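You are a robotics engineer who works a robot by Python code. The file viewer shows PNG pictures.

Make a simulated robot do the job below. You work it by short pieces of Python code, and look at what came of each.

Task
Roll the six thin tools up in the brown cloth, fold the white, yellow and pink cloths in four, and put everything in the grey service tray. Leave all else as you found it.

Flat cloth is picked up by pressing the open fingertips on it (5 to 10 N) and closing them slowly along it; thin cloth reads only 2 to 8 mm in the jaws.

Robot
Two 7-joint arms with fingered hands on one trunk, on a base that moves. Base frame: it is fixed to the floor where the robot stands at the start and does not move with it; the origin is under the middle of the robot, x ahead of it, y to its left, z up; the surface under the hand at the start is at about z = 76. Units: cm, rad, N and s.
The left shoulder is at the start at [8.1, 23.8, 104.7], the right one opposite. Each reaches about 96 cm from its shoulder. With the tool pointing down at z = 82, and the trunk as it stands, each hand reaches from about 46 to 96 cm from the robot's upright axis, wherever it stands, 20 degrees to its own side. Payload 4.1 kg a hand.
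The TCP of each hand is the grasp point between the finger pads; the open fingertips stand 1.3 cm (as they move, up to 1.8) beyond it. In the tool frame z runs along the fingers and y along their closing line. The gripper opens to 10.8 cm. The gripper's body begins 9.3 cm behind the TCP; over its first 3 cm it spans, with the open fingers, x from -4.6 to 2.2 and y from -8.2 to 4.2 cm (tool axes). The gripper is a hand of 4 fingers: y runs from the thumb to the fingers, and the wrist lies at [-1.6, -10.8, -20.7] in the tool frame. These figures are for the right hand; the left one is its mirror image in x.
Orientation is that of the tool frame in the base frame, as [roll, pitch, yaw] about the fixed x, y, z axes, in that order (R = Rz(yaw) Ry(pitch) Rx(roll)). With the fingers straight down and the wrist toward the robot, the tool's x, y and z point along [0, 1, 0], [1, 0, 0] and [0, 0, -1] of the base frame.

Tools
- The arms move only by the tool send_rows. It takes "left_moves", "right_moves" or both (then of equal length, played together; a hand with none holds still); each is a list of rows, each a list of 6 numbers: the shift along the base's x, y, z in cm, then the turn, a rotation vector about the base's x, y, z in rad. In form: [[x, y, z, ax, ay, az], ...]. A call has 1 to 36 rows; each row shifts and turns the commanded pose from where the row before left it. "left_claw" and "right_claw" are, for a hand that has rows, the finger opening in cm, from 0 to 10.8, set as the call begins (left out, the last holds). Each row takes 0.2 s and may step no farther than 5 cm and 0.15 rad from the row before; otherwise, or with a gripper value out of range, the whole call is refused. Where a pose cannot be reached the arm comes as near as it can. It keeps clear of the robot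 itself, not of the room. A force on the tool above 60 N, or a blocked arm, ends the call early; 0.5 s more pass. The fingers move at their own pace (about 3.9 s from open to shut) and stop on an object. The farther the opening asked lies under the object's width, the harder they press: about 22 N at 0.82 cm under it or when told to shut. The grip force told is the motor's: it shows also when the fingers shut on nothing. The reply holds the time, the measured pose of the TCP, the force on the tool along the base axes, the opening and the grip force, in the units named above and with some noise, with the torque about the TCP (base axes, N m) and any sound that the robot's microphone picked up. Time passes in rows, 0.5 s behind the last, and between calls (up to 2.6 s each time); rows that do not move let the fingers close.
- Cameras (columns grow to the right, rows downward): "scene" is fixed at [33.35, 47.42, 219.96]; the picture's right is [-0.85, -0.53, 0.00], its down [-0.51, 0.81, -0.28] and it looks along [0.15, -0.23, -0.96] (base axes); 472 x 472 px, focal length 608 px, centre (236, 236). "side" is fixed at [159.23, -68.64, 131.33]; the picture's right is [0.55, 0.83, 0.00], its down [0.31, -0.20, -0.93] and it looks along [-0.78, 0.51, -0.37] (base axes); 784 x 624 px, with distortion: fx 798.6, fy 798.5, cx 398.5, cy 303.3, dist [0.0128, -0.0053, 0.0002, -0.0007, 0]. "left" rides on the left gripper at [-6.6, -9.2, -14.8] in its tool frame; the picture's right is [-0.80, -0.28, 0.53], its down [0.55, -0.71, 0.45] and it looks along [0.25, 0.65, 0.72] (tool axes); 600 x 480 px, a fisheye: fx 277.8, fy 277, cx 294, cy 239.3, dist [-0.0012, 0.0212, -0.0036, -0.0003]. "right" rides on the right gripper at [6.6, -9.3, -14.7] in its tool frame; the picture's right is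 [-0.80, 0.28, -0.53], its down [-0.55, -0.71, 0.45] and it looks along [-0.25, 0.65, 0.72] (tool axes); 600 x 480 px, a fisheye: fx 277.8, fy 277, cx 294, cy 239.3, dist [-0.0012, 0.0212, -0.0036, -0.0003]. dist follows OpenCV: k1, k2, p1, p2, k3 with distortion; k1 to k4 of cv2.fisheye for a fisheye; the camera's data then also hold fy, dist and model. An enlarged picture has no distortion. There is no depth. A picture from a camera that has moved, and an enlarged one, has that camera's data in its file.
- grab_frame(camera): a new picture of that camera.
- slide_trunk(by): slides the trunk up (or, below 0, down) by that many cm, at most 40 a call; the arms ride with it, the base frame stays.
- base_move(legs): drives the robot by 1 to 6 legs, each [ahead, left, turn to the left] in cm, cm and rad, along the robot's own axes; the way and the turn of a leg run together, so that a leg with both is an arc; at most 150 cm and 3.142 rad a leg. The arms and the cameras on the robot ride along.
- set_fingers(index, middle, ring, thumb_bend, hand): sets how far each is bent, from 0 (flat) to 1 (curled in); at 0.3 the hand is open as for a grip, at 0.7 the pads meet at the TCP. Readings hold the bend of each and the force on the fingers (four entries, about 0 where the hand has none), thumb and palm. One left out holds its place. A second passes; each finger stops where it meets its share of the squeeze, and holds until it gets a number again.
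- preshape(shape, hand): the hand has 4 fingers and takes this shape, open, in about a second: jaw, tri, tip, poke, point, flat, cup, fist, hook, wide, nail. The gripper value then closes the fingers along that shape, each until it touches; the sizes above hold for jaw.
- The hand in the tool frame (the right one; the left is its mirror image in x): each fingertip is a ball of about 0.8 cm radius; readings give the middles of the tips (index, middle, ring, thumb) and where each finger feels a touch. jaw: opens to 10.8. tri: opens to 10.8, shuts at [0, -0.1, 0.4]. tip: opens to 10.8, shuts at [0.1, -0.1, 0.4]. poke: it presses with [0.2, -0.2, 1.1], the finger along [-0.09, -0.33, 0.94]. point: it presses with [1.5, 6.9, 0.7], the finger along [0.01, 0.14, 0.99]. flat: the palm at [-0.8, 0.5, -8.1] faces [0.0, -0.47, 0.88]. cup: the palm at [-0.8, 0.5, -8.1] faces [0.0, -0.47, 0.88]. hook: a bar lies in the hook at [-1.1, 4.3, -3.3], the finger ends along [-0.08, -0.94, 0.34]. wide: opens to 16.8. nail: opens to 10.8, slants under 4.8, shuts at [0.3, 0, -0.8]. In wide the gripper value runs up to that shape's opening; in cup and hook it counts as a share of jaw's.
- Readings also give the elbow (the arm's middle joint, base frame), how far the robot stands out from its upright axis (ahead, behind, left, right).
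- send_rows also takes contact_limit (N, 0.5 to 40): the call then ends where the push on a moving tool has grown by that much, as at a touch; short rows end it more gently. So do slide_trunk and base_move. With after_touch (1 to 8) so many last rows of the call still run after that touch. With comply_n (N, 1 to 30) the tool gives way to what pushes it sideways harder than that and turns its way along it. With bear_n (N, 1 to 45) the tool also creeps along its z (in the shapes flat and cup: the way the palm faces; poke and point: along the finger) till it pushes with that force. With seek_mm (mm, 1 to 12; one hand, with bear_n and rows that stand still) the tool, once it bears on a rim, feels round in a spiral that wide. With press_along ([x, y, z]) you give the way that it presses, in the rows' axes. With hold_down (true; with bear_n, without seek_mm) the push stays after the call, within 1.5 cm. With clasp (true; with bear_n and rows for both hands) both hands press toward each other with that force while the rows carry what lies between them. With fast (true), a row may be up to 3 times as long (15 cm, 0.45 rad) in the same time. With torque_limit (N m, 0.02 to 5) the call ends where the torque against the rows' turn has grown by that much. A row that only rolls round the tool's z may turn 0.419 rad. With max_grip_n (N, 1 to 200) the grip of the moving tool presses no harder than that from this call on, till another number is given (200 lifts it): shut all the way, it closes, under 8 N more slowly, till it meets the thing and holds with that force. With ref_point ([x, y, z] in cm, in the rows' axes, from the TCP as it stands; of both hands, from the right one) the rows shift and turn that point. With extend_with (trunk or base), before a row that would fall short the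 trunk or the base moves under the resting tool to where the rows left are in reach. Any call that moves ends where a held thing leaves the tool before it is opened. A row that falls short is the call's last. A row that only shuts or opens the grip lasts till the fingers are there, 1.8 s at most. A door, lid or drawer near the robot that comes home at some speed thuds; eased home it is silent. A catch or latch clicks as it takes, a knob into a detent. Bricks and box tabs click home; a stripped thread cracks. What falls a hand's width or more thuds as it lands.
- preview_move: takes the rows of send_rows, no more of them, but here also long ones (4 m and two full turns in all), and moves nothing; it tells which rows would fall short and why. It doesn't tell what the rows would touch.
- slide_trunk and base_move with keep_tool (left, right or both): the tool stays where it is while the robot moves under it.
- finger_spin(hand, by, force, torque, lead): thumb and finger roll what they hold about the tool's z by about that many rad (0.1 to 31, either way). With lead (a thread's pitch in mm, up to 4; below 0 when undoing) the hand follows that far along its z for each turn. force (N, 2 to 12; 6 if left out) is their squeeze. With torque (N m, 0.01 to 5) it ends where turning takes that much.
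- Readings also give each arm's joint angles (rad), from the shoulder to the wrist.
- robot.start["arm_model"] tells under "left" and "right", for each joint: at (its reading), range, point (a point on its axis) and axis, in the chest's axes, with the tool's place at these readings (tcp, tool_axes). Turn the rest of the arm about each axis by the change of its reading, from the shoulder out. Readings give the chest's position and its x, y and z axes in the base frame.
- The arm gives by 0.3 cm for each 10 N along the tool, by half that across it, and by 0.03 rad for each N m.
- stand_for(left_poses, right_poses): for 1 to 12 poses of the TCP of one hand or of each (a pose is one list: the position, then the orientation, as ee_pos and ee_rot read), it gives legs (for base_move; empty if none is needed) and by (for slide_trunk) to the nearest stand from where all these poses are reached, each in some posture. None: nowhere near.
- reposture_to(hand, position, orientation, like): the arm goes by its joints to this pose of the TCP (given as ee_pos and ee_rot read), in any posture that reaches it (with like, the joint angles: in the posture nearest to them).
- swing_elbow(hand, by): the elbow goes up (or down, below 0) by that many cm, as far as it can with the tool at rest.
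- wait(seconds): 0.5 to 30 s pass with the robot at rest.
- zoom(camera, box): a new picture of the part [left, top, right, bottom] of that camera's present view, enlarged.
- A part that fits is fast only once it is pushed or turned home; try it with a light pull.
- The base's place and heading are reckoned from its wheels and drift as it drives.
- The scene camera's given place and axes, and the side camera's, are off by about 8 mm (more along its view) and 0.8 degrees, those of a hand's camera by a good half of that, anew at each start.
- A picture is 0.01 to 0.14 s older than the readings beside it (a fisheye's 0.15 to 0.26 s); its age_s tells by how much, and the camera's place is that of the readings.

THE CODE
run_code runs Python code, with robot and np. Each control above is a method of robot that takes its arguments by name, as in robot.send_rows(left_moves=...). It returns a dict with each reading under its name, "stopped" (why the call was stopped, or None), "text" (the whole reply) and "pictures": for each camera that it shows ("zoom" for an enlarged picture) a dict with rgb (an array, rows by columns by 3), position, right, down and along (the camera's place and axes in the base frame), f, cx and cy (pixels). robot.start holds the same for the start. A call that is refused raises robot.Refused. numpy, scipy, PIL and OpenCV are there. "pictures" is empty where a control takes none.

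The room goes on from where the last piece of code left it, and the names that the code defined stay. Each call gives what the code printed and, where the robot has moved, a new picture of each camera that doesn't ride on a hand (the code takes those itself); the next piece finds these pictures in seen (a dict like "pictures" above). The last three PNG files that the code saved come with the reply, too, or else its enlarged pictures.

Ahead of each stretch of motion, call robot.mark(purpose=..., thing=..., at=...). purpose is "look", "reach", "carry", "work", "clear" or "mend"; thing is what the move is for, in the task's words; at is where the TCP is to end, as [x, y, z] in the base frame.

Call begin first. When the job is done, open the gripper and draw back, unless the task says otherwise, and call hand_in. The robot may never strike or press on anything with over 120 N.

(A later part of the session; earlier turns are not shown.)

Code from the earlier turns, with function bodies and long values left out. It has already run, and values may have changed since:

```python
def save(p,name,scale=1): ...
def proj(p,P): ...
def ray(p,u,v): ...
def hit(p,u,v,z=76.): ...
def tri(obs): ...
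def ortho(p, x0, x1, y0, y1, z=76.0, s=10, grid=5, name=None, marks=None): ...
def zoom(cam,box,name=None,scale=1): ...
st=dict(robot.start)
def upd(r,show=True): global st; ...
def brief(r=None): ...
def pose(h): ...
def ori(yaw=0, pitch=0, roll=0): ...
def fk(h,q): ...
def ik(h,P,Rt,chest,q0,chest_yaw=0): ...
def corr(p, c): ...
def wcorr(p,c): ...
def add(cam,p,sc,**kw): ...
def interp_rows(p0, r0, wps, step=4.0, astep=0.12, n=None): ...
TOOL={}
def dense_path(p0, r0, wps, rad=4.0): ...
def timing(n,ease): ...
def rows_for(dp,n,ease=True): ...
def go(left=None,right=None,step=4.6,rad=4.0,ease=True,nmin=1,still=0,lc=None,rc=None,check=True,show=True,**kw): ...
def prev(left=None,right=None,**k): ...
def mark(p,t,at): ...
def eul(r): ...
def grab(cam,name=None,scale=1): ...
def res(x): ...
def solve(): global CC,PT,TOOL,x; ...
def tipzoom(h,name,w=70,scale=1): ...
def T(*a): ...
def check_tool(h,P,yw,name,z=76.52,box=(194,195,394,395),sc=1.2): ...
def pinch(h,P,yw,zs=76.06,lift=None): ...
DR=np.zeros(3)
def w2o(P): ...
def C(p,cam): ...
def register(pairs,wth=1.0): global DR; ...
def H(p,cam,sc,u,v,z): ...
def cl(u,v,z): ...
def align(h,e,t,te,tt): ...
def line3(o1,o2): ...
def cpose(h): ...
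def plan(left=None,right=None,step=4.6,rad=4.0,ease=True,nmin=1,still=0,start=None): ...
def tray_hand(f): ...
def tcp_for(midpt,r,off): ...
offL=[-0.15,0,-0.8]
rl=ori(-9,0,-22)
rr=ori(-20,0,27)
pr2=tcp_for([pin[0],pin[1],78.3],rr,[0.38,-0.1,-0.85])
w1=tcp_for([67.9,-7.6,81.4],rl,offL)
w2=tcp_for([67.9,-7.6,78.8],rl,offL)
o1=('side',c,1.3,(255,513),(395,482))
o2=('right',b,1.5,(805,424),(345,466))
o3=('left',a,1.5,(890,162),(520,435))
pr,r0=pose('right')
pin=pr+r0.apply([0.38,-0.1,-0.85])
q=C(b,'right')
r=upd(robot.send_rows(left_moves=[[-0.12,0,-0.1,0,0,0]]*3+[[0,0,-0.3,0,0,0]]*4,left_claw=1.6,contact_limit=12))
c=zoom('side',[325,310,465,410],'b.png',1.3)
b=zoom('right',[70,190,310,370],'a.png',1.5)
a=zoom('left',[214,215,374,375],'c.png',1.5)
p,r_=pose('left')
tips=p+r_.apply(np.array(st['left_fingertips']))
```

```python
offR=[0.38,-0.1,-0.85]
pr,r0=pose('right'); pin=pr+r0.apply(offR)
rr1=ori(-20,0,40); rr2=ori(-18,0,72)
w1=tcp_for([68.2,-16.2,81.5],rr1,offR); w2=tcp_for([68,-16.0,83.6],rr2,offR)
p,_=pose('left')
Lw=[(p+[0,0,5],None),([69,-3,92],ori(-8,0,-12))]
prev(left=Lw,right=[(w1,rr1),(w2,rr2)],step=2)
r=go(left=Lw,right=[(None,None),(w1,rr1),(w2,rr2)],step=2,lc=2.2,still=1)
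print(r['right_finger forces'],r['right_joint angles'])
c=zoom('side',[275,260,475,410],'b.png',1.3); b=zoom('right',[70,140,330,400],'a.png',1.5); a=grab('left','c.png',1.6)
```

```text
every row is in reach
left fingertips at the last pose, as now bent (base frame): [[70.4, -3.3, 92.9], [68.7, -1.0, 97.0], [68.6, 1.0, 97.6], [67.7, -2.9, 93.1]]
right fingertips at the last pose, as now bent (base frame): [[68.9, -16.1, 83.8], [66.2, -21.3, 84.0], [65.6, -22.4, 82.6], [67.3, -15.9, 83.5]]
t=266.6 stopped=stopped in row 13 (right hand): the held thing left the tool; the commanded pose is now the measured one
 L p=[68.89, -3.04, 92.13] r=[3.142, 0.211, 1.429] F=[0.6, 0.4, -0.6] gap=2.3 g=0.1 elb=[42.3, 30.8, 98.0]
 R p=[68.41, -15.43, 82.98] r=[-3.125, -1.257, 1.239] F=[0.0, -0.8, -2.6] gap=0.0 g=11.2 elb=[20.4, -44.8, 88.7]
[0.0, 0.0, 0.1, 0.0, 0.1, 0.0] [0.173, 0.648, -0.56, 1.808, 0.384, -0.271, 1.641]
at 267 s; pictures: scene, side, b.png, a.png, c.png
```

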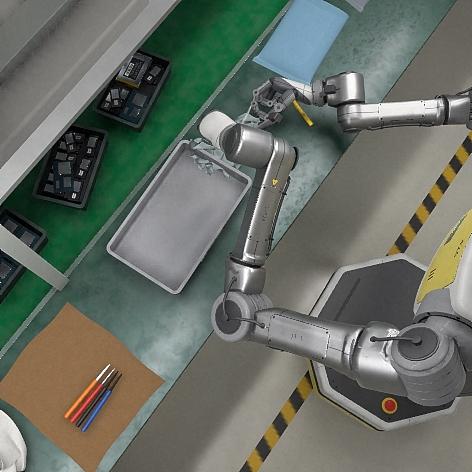

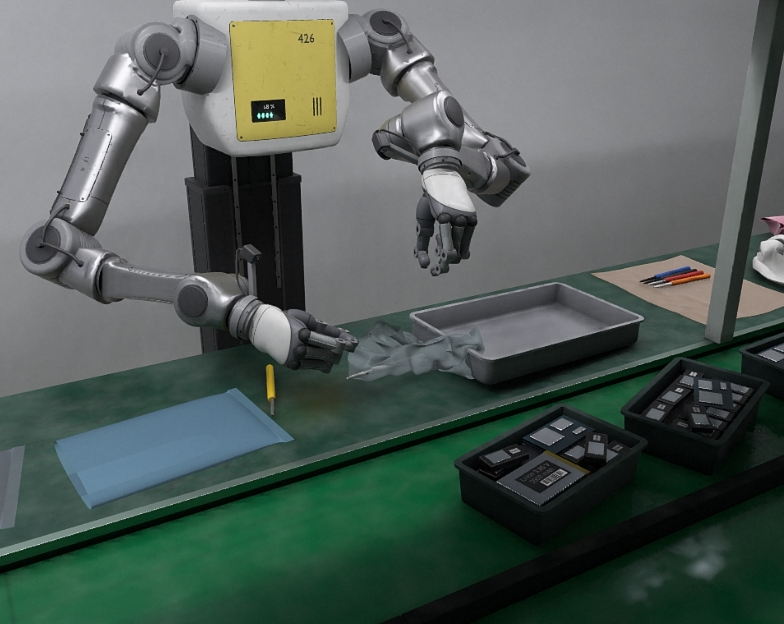

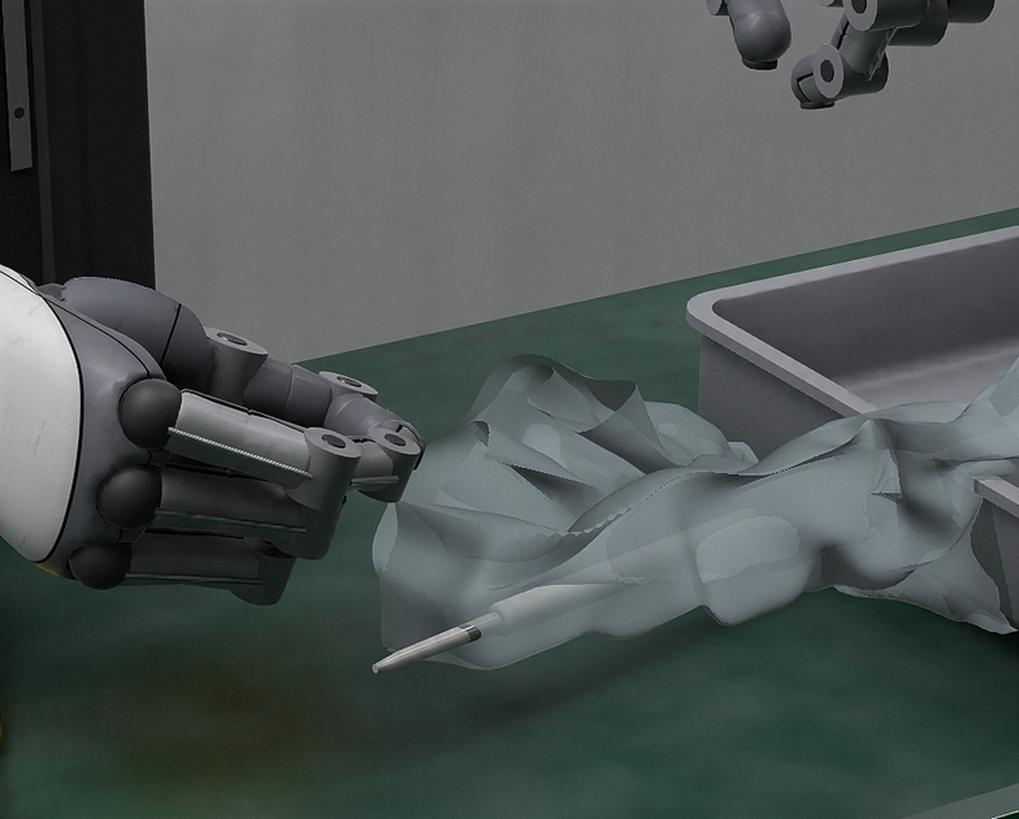

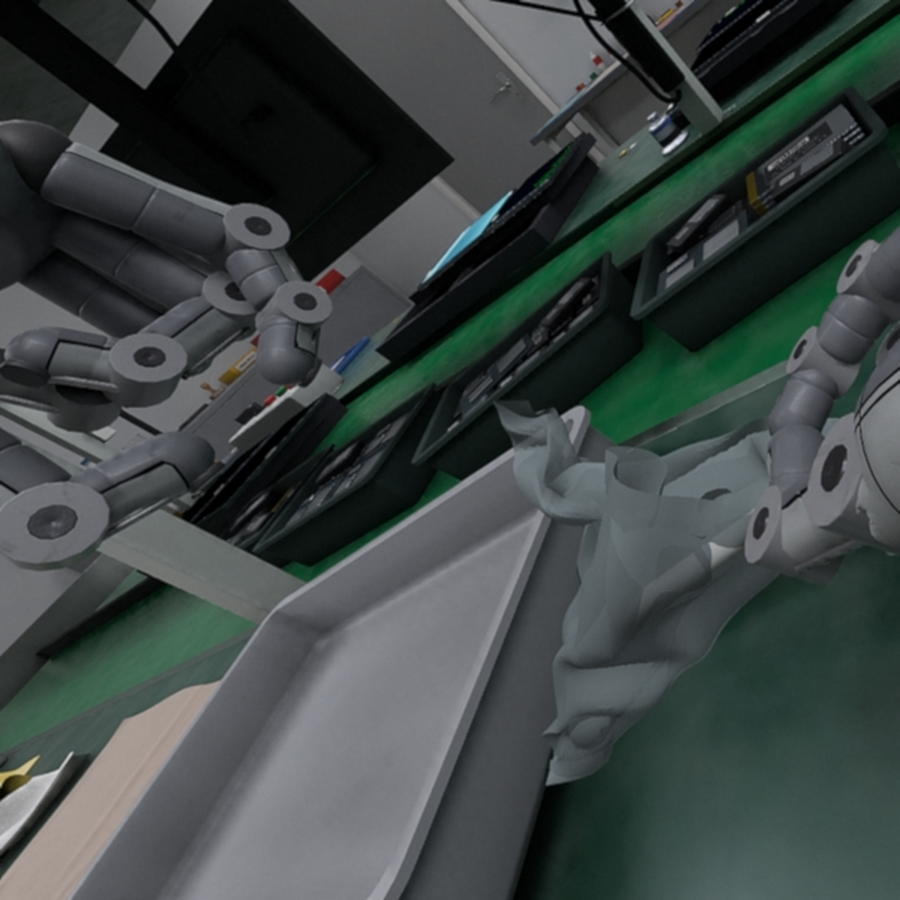

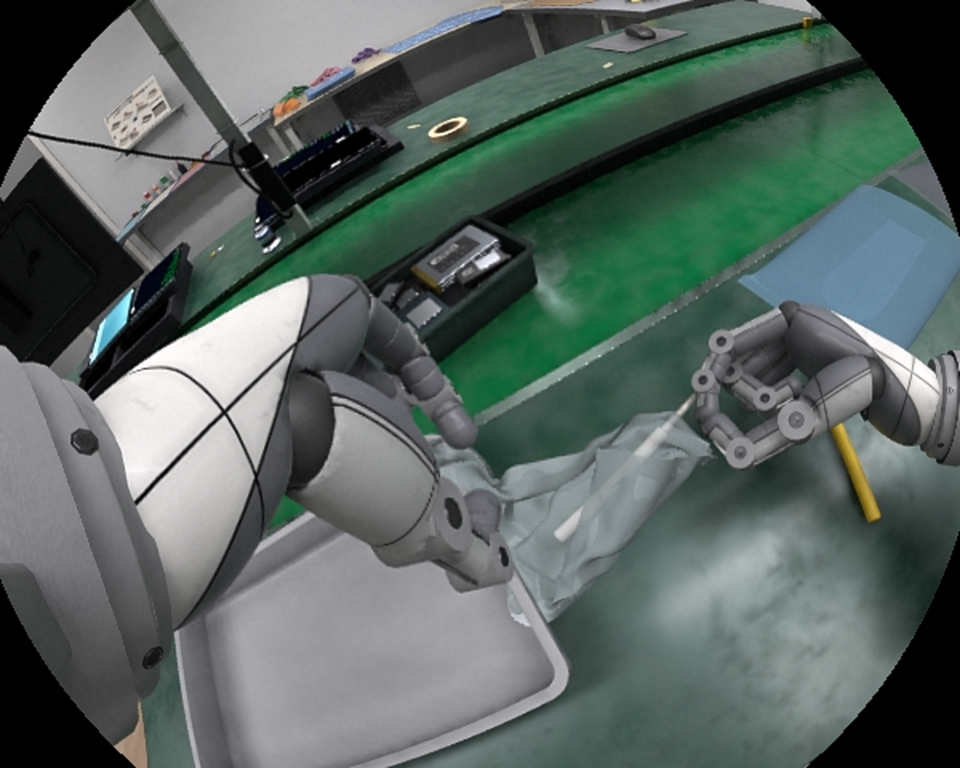

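```python
l=zoom('left',[300,220,470,390],'a.png',1.6); s=zoom('scene',[205,95,295,185],'b.png',2); c=zoom('side',[325,300,495,410],'c.png',1.3)
```

```text
at 271 s; pictures: a.png, b.png, c.png
```

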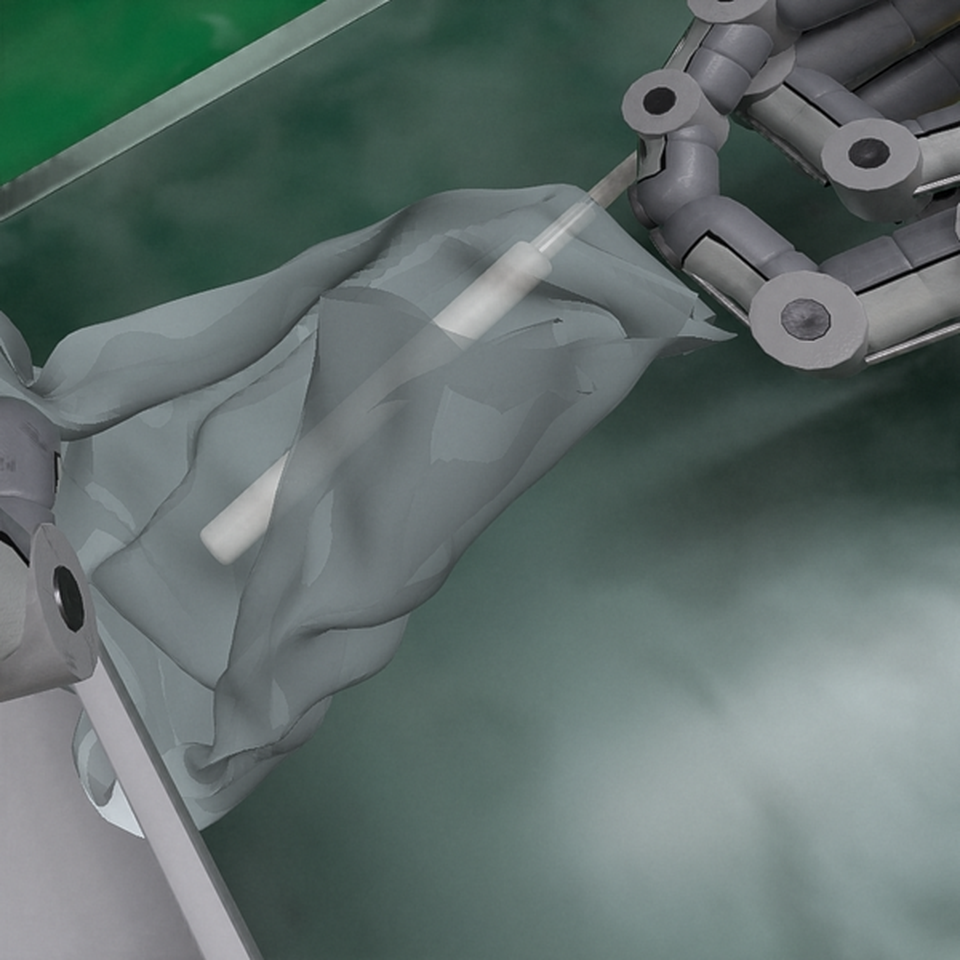

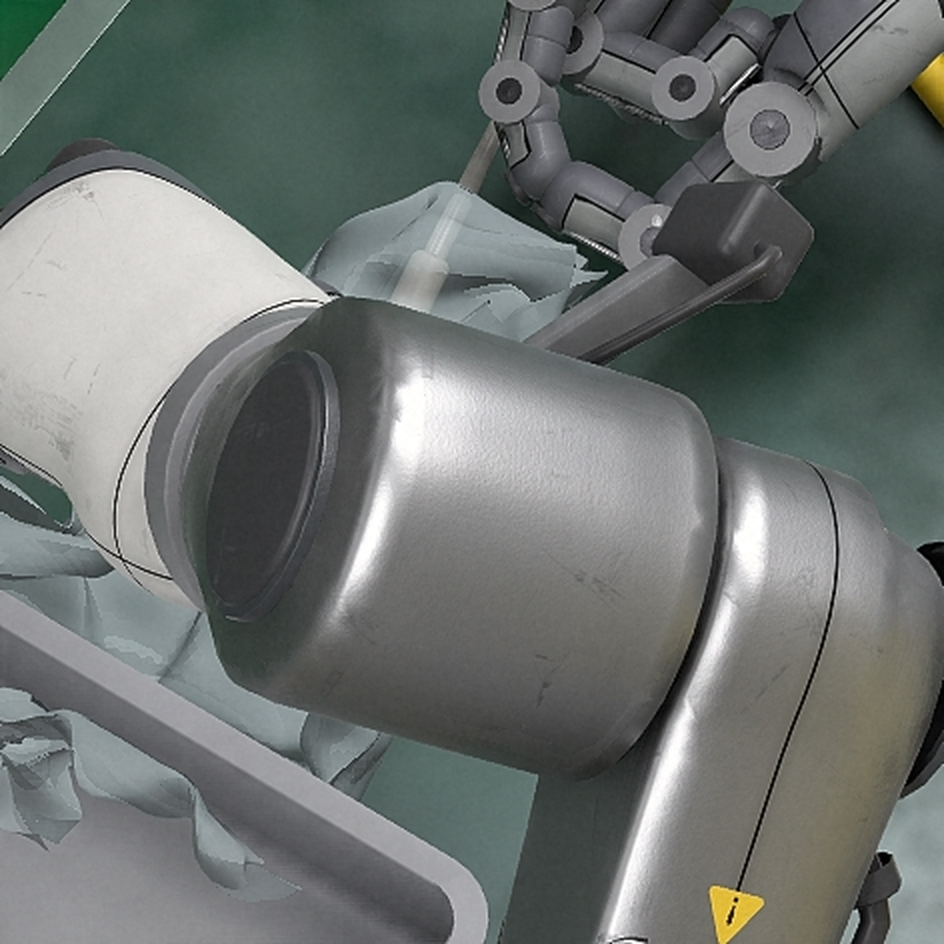

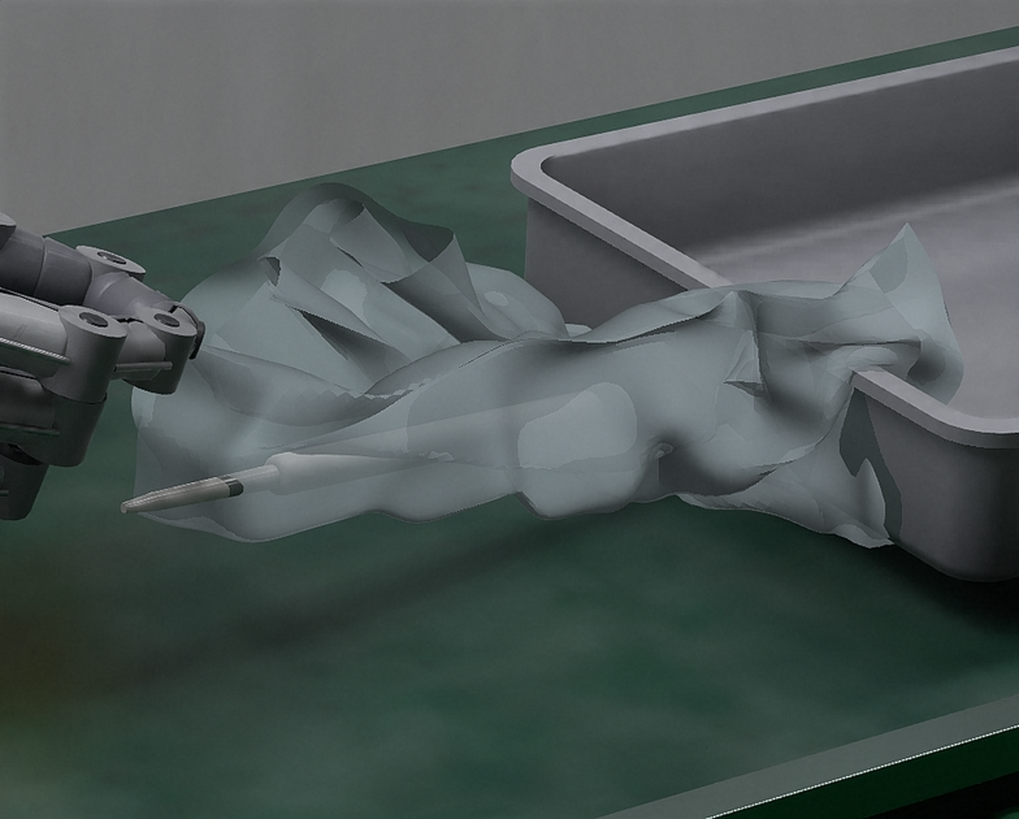

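```python
sh,e=T(('left',l,1.6,534,259),('side',c,1.3,277,470),('scene',s,2,430,262)); print(sh,e)
X,D=line3(('side',c,1.3,(125,508),(440,445)),('left',l,1.6,(620,175),(217,545))); D=D*np.sign(D[1]); print(D, X+D*(sh[1]-X[1])/D[1])
q=C(l,'left'); w=ray(q,217/1.6,545/1.6); o=q['position']
ts=np.linspace(15,40,2000); Pp=o+ts[:,None]*w; dd=np.linalg.norm(Pp-sh,axis=1); idx=np.where(np.diff(np.sign(dd-10.45)))[0]; print('end by length',Pp[idx], 'by line',sh+10.45*D)
r=upd(robot.preshape(shape='tip',hand='left'),False); print(r['left_fingertips'])
sz=zoom('scene',[100,90,340,330]); ortho(C(sz,'scene'),44,86,-26,38,z=80.6,s=14,grid=5,name='a.png')
```

```text
[ 70.31 -14.    80.23] [0.11 0.02 0.11]
plane angle 81.0
[-0.13308693  0.98115492 -0.14008172] [ 70.40338815 -14.          80.08671193]
end by length [[67.65971134 -4.26429936 82.95221185]
 [69.60735188 -4.07836595 77.02621261]] by line [68.91924154 -3.74693107 78.76614601]
[[0.0, 6.02, 0.25], [0.94, -0.39, -5.03], [2.67, -0.73, -5.96], [0.65, -6.0, 0.21]]
at 275 s; pictures: scene, side, a.png
```

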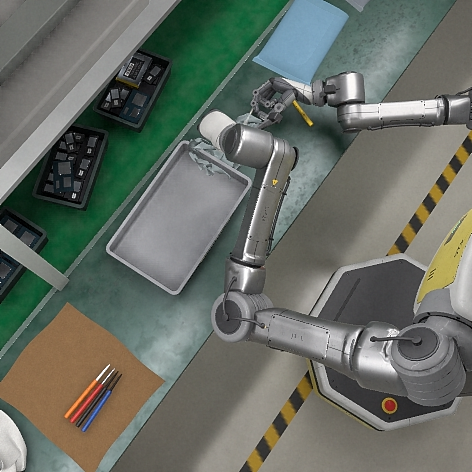

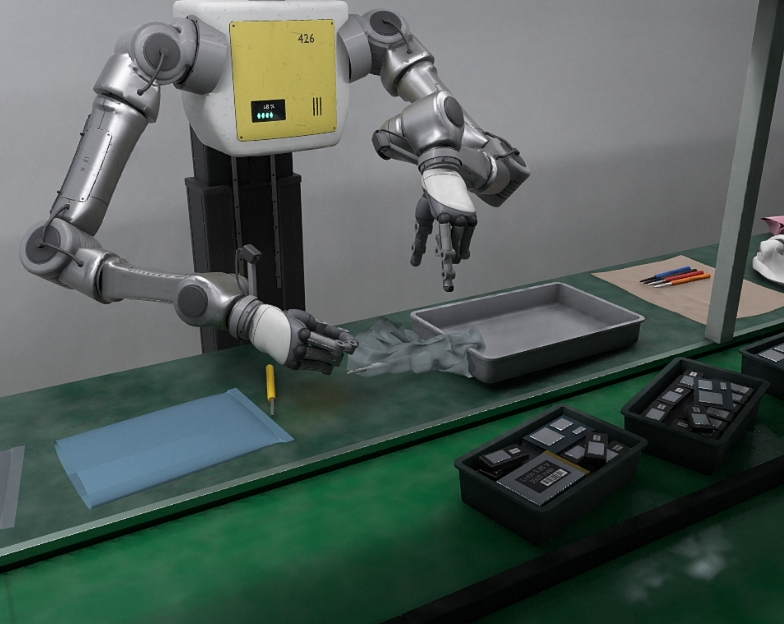

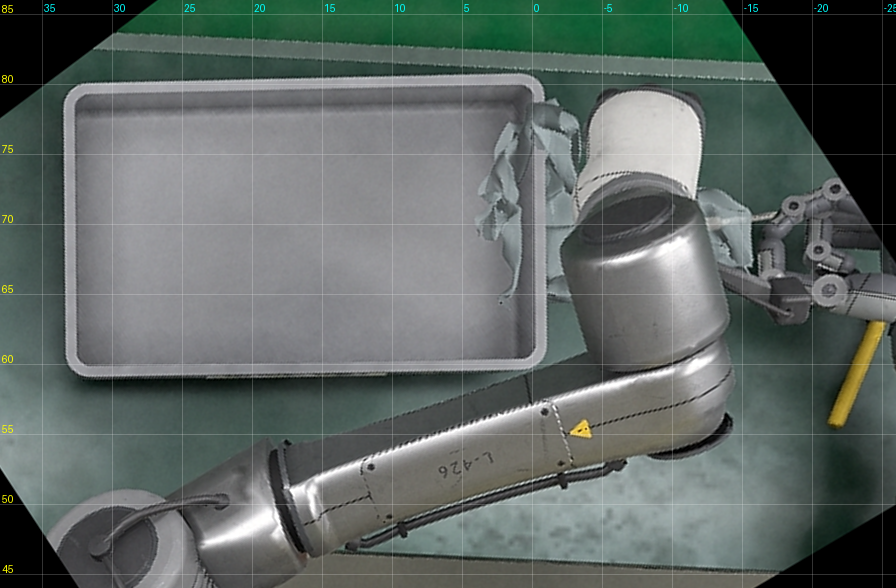

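```python
Py=w2o(TOOL['yellow'][0]+[-0.45,0.2]); yy=TOOL['yellow'][1]+np.degrees(DR[2])
rl=ori(7,0,8)
tg=tcp_for([69.1,-5.3,82.3],rl,[0,0,0.4])
pr,_=pose('right')
Rw=[(pr+[-1,-6,2],None),(np.r_[Py,84],ori(yy))]
Lw=[(None,None),(tg+[0,0,5],rl),(tg,None)]
mark('mend','silver thin tool',tg)
r=go(left=Lw,right=Rw,step=3,lc=1.4,rc=2.4,still=1)
print(r['left_fingertips'])
a=zoom('left',[204,165,404,365],'a.png',1.6); c=zoom('side',[335,300,485,400],'c.png',1.3); 
R_=grab('right'); uv=proj(R_,[69,-8,80]); print(uv); b=zoom('right',[uv[0]-60,max(0,uv[1]-60),uv[0]+60,max(0,uv[1]-60)+120],'b.png',1.5)
```

```text
t=279.6 stopped=None
 L p=[69.01, -5.29, 82.74] r=[3.14, -0.145, 1.695] F=[0.0, -0.2, 2.8] gap=1.31 g=0.1 elb=[45.3, 23.6, 101.4]
 R p=[61.51, -25.75, 84.05] r=[3.138, -0.002, 2.745] F=[0.6, 0.9, 1.1] gap=2.56 g=0.0 elb=[37.5, -51.9, 126.3]
[[-0.08, 1.42, 0.44], [0.94, -0.39, -5.03], [2.67, -0.73, -5.96], [-0.01, -1.46, 0.38]]
[319.78270992 174.8728653 ]
at 281 s; pictures: scene, side, a.png, c.png, b.png
```

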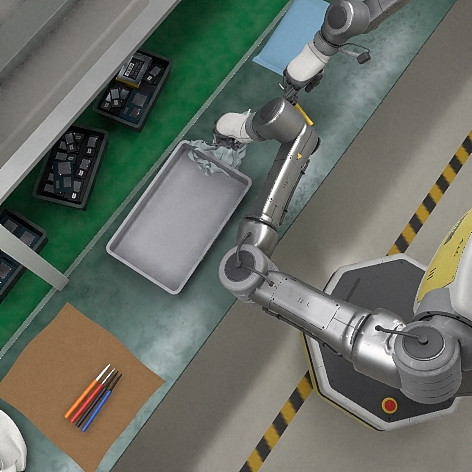

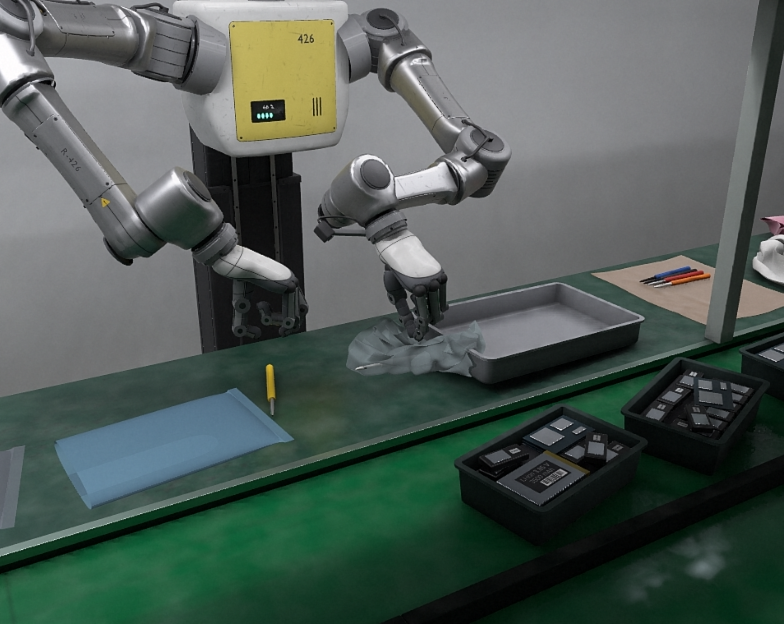

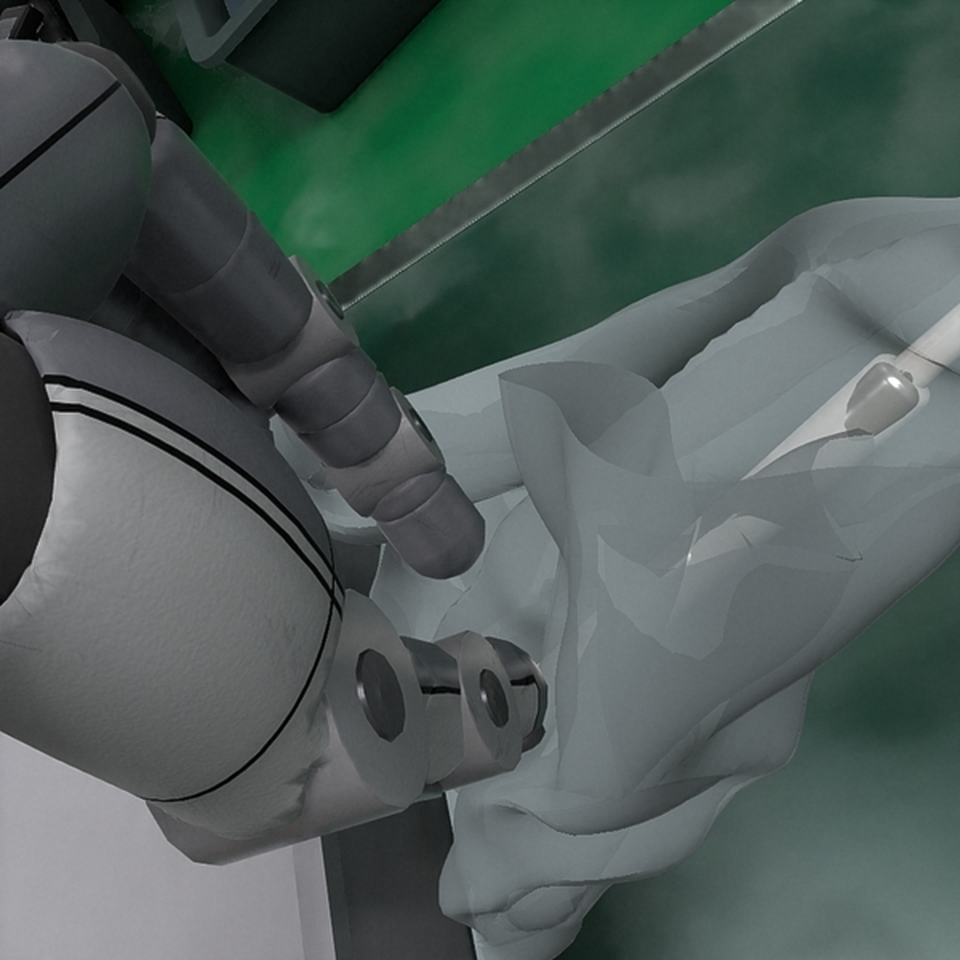

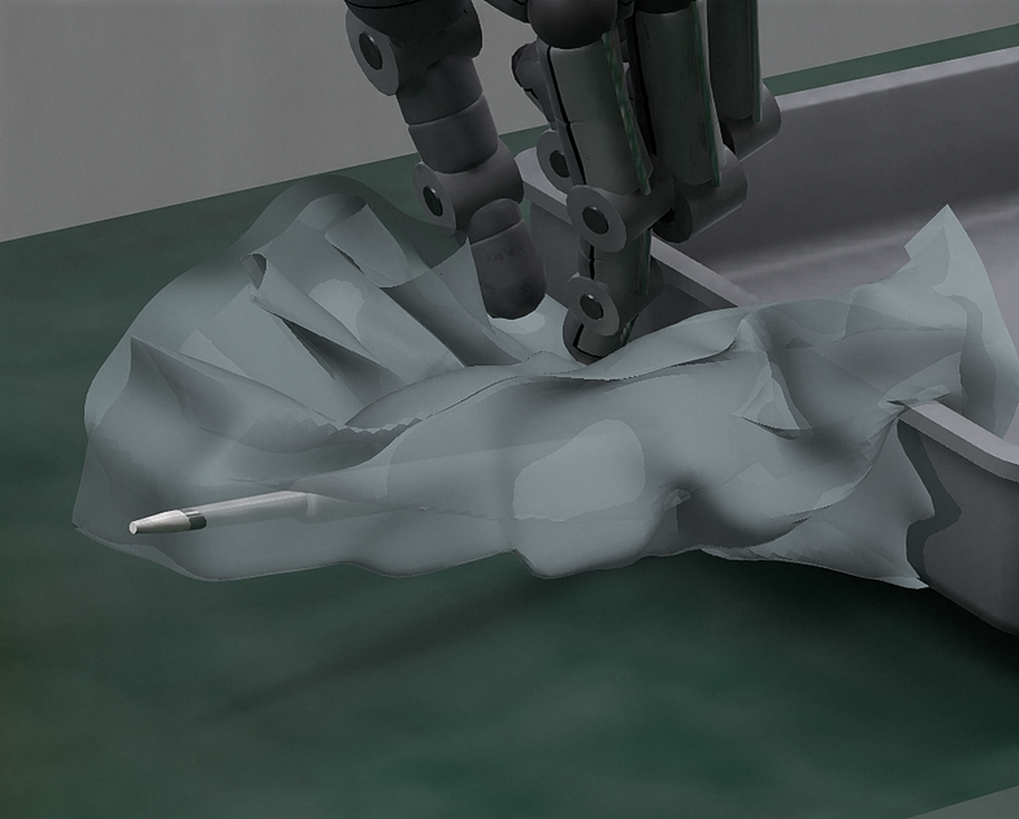

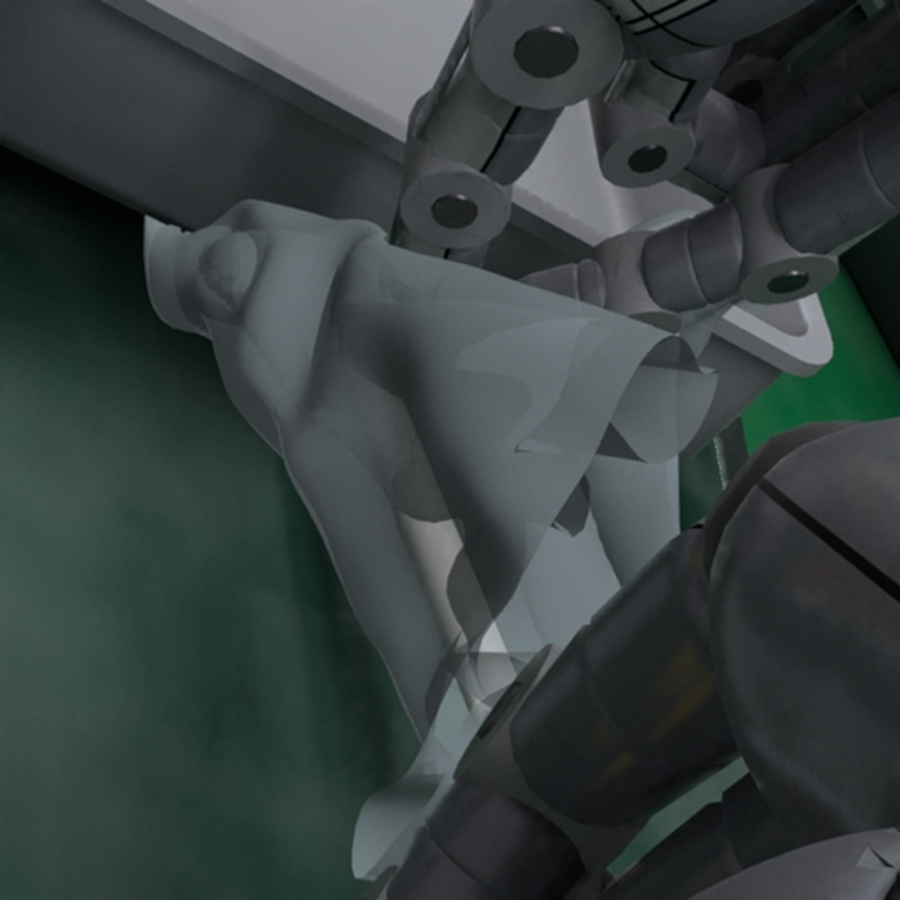

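```python
import inspect
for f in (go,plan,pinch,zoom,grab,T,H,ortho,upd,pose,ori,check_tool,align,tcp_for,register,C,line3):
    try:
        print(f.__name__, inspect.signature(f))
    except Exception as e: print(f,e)
s1=grab('side','s_side',1)
s2=grab('left','s_left',1.6)
s3=grab('right','s_right',1.6)
print(pose('left'),pose('right'))
print({k:v for k,v in st.items() if k not in ('pictures','text')})
```

```text
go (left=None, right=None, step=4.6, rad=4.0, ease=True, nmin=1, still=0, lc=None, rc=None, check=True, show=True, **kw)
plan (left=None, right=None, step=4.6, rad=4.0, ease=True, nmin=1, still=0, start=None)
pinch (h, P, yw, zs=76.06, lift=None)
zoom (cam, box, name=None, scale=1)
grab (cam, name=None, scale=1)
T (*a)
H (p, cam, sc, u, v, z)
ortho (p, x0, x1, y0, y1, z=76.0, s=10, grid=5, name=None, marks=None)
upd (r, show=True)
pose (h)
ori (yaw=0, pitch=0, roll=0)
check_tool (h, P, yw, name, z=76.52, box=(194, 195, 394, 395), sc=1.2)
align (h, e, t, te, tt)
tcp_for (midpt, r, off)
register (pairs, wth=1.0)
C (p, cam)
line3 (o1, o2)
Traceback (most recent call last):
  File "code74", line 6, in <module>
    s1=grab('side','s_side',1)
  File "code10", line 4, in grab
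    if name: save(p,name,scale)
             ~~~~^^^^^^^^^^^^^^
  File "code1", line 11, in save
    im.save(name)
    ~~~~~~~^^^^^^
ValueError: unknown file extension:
at 283 s; pictures: none, as the robot has not moved
```

```python
s1=grab('side','s_side.png',1)
s2=grab('left','s_left.png',1.6)
s3=grab('right','s_right.png',1.6)
print(pose('left'),pose('right'))
print({k:v for k,v in st.items() if k not in ('pictures','text')})
```

```text
(array([69.01, -5.29, 82.74]), Rotation.from_matrix(array([[-0.12258452,  0.99232389, -0.01631998],
                            [ 0.98188338,  0.12365607,  0.14357648],
                            [ 0.14449243,  0.00157594, -0.98950465]]))) (array([ 61.51, -25.75,  84.05]), Rotation.from_matrix(array([[-9.22380683e-01,  3.86281849e-01, -4.56992890e-04],
                            [ 3.86276941e-01,  9.22373800e-01,  4.08634370e-03],
                            [ 1.99999867e-03,  3.59263868e-03, -9.99991546e-01]])))
{'stopped': None, 't': 279.6, 'left_ee_pos': [69.01, -5.29, 82.74], 'left_ee_rot': [3.14, -0.145, 1.695], 'left_wrist_force': [0.0, -0.2, 2.8], 'left_torque': [-0.04, 0.16, -0.16], 'left_finger_gap': 1.31, 'left_grasp_force': 0.1, 'left_shape': 'tip', 'left_bend': [0.65, 0.93, 0.95, 0.66], 'left_finger forces': [0.0, 0.0, 0.1, 0.1, 0.0, 0.1], 'left_fingertips': [[-0.08, 1.42, 0.44], [0.94, -0.39, -5.03], [2.67, -0.73, -5.96], [-0.01, -1.46, 0.38]], 'left_joint angles': [1.058, 0.209, -1.25, 1.511, 0.394, -1.667, 1.468], 'left_elbow': [45.3, 23.6, 101.4], 'right_ee_pos': [61.51, -25.75, 84.05], 'right_ee_rot': [3.138, -0.002, 2.745], 'right_wrist_force': [0.6, 0.9, 1.1], 'right_torque': [-0.11, 0.0, -0.01], 'right_finger_gap': 2.56, 'right_grasp_force': 0.0, 'right_shape': 'nail', 'right_bend': [0.7, 0.93, 0.95, 0.3], 'right_finger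 forces': [0.0, 0.0, 0.0, 0.0, 0.0, 0.1], 'right_fingertips': [[0.2, 1.99, -0.8], [-0.91, -0.39, -5.01], [-2.72, -0.67, -5.99], [0.02, -1.92, -0.9]], 'right_joint angles': [1.494, 1.248, -2.199, 1.744, -0.223, 0.304, 1.51], 'right_elbow': [37.5, -51.9, 126.3], 'trunk travel left (down, up)': [-69.9, 24.1], 'robot x, y, heading': [3.11, 0.22, 0.02], 'stands out': [70.0, 29.0, 31.0, 61.0], 'chest position': [3.82, 0.09, 119.19], 'chest axes': [[0.9999, 0.0168, -0.0043], [-0.0168, 0.9999, 0.0017], [0.0044, -0.0016, 1.0]], 'arm_model': {'left': {'at': [0.5222, 1.03166, -0.10193, 2.42042, 0.97616, -1.84481, 0.90268], 'range': [[-1.15192, 2.96706], [-0.40143, 2.56563], [-2.56563, 2.56563], [0.03491, 2.51327], [-2.86234, 2.86234], [-2.00713, 2.00713], [-3.00197, 3.00197]], 'point': [[6.59, 16.53, 0.06], [7.68, 23.81, 0.35], [11.96, 33.33, -4.44], [24.77, 54.91, -14.36], [30.95, 48.17, -8.19], [41.98, 35.25, 7.86], [45.32, 35.26, 3.49]], 'axis': [[0.0012, -0.9552, -0.2958], [0.8648, -0.1476, 0.4799], [-0.3728, -0.829, 0.4169], [0.2466, -0.5216, -0.8168], [-0.3107, 0.7557, -0.5765], [-0.6222, -0.6202, -0.4777], [-0.6077, -0.0021, 0.7942]], 'slides': [False, False, False, False, False, False, False], 'tcp': [52.96, 33.68, -12.76], 'tool_axes': [[-0.002, 1.0, 0.0011], [1.0, 0.002, 0.0073], [0.0073, 0.0011, -1.0]]}, 'right': {'at': [1.37968, 1.12347, -0.87511, 1.6708, -1.91899, 1.47341, -2.32722], 'range': [[-1.15192, 2.96706], [-0.40143, 2.56563], [-2.56563, 2.56563], [0.03491, 2.51327], [-2.86234, 2.86234], [-2.00713, 2.00713], [-3.00197, 3.00197]], 'point': [[6.59, -16.6, 0.05], [8.72, -23.44, 1.74], [16.38, -31.93, 2.84], [36.38, -49.67, 6.51], [45.06, -44.15, 10.47], [54.83, -23.44, 15.15], [58.16, -23.44, 10.77]], 'axis': [[-0.0011, -0.9554, 0.2952], [-0.1862, -0.2898, -0.9388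], [0.6669, -0.7389, 0.0958], [-0.3195, -0.1674, 0.9327], [0.6032, 0.7232, 0.3364], [-0.5779, 0.687, -0.4405], [0.6057, -0.0007, -0.7957]], 'slides': [False, False, False, False, False, False, False], 'tcp': [65.76, -21.83, -5.49], 'tool_axes': [[0.0011, 1.0, 0.0], [1.0, -0.0011, 0.0049], [0.0049, 0.0, -1.0]]}}, "left joints allow a turn about the tool's z of": [2.443, -1.396], "right joints allow a turn about the tool's z of": [2.269, -3.142], 'left_mean force': [-0.93, 0.82, 1.59], 'right_mean force': [0.53, -0.81, -0.83], 'right_touch': [[0.36, 0.16, -0.9], None, None, [0.46, -0.45, -0.76]], 'left_touch': [None, None, None, [0.33, -0.38, -0.4]], 'stopped in row 5 (right hand)': 'the held thing left the tool; the commanded pose is now the measured one', 'left_still pressing with': 26, 'stopped in row 13 (right hand)': 'the held thing left the tool; the commanded pose is now the measured one'}
at 287 s; pictures: s_side.png, s_left.png, s_right.png
```

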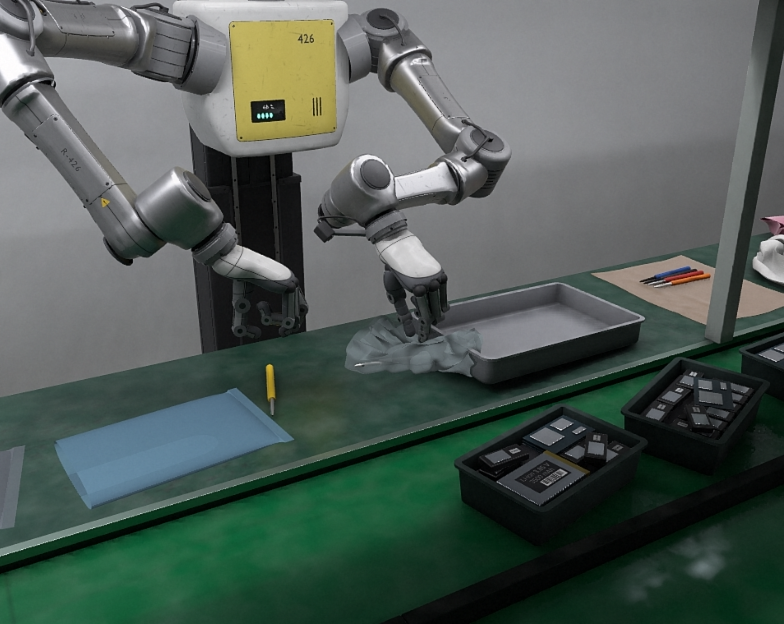

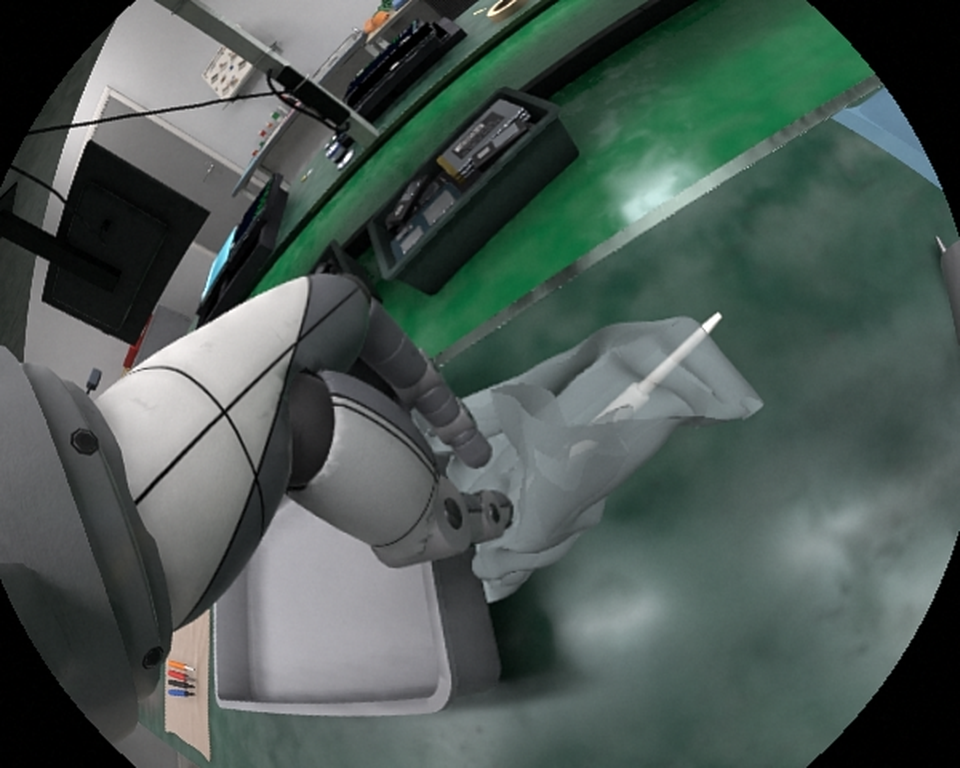

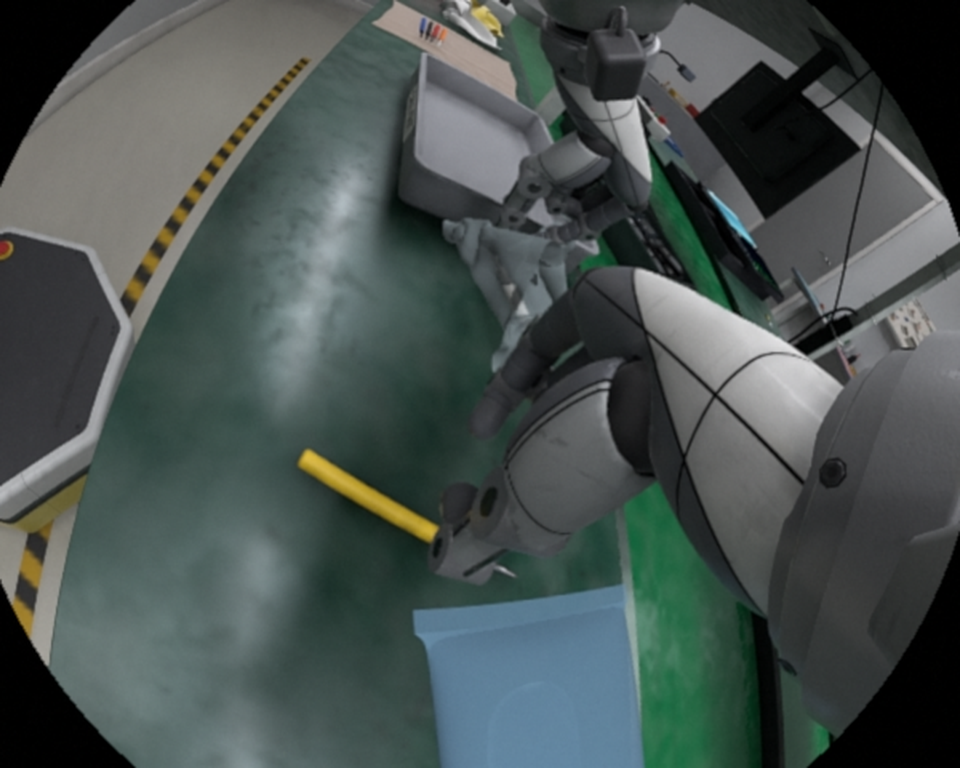

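```python
a=zoom('left',[270,170,490,390],'a.png',1.6)
b=zoom('right',[260,110,390,240],'b.png',1.5)
c=zoom('side',[335,285,495,405],'c.png',1.3)
print(a['rgb'].shape,b['rgb'].shape,c['rgb'].shape)
```

```text
(600, 600, 3) (600, 600, 3) (630, 784, 3)
at 290 s; pictures: a.png, b.png, c.png
```

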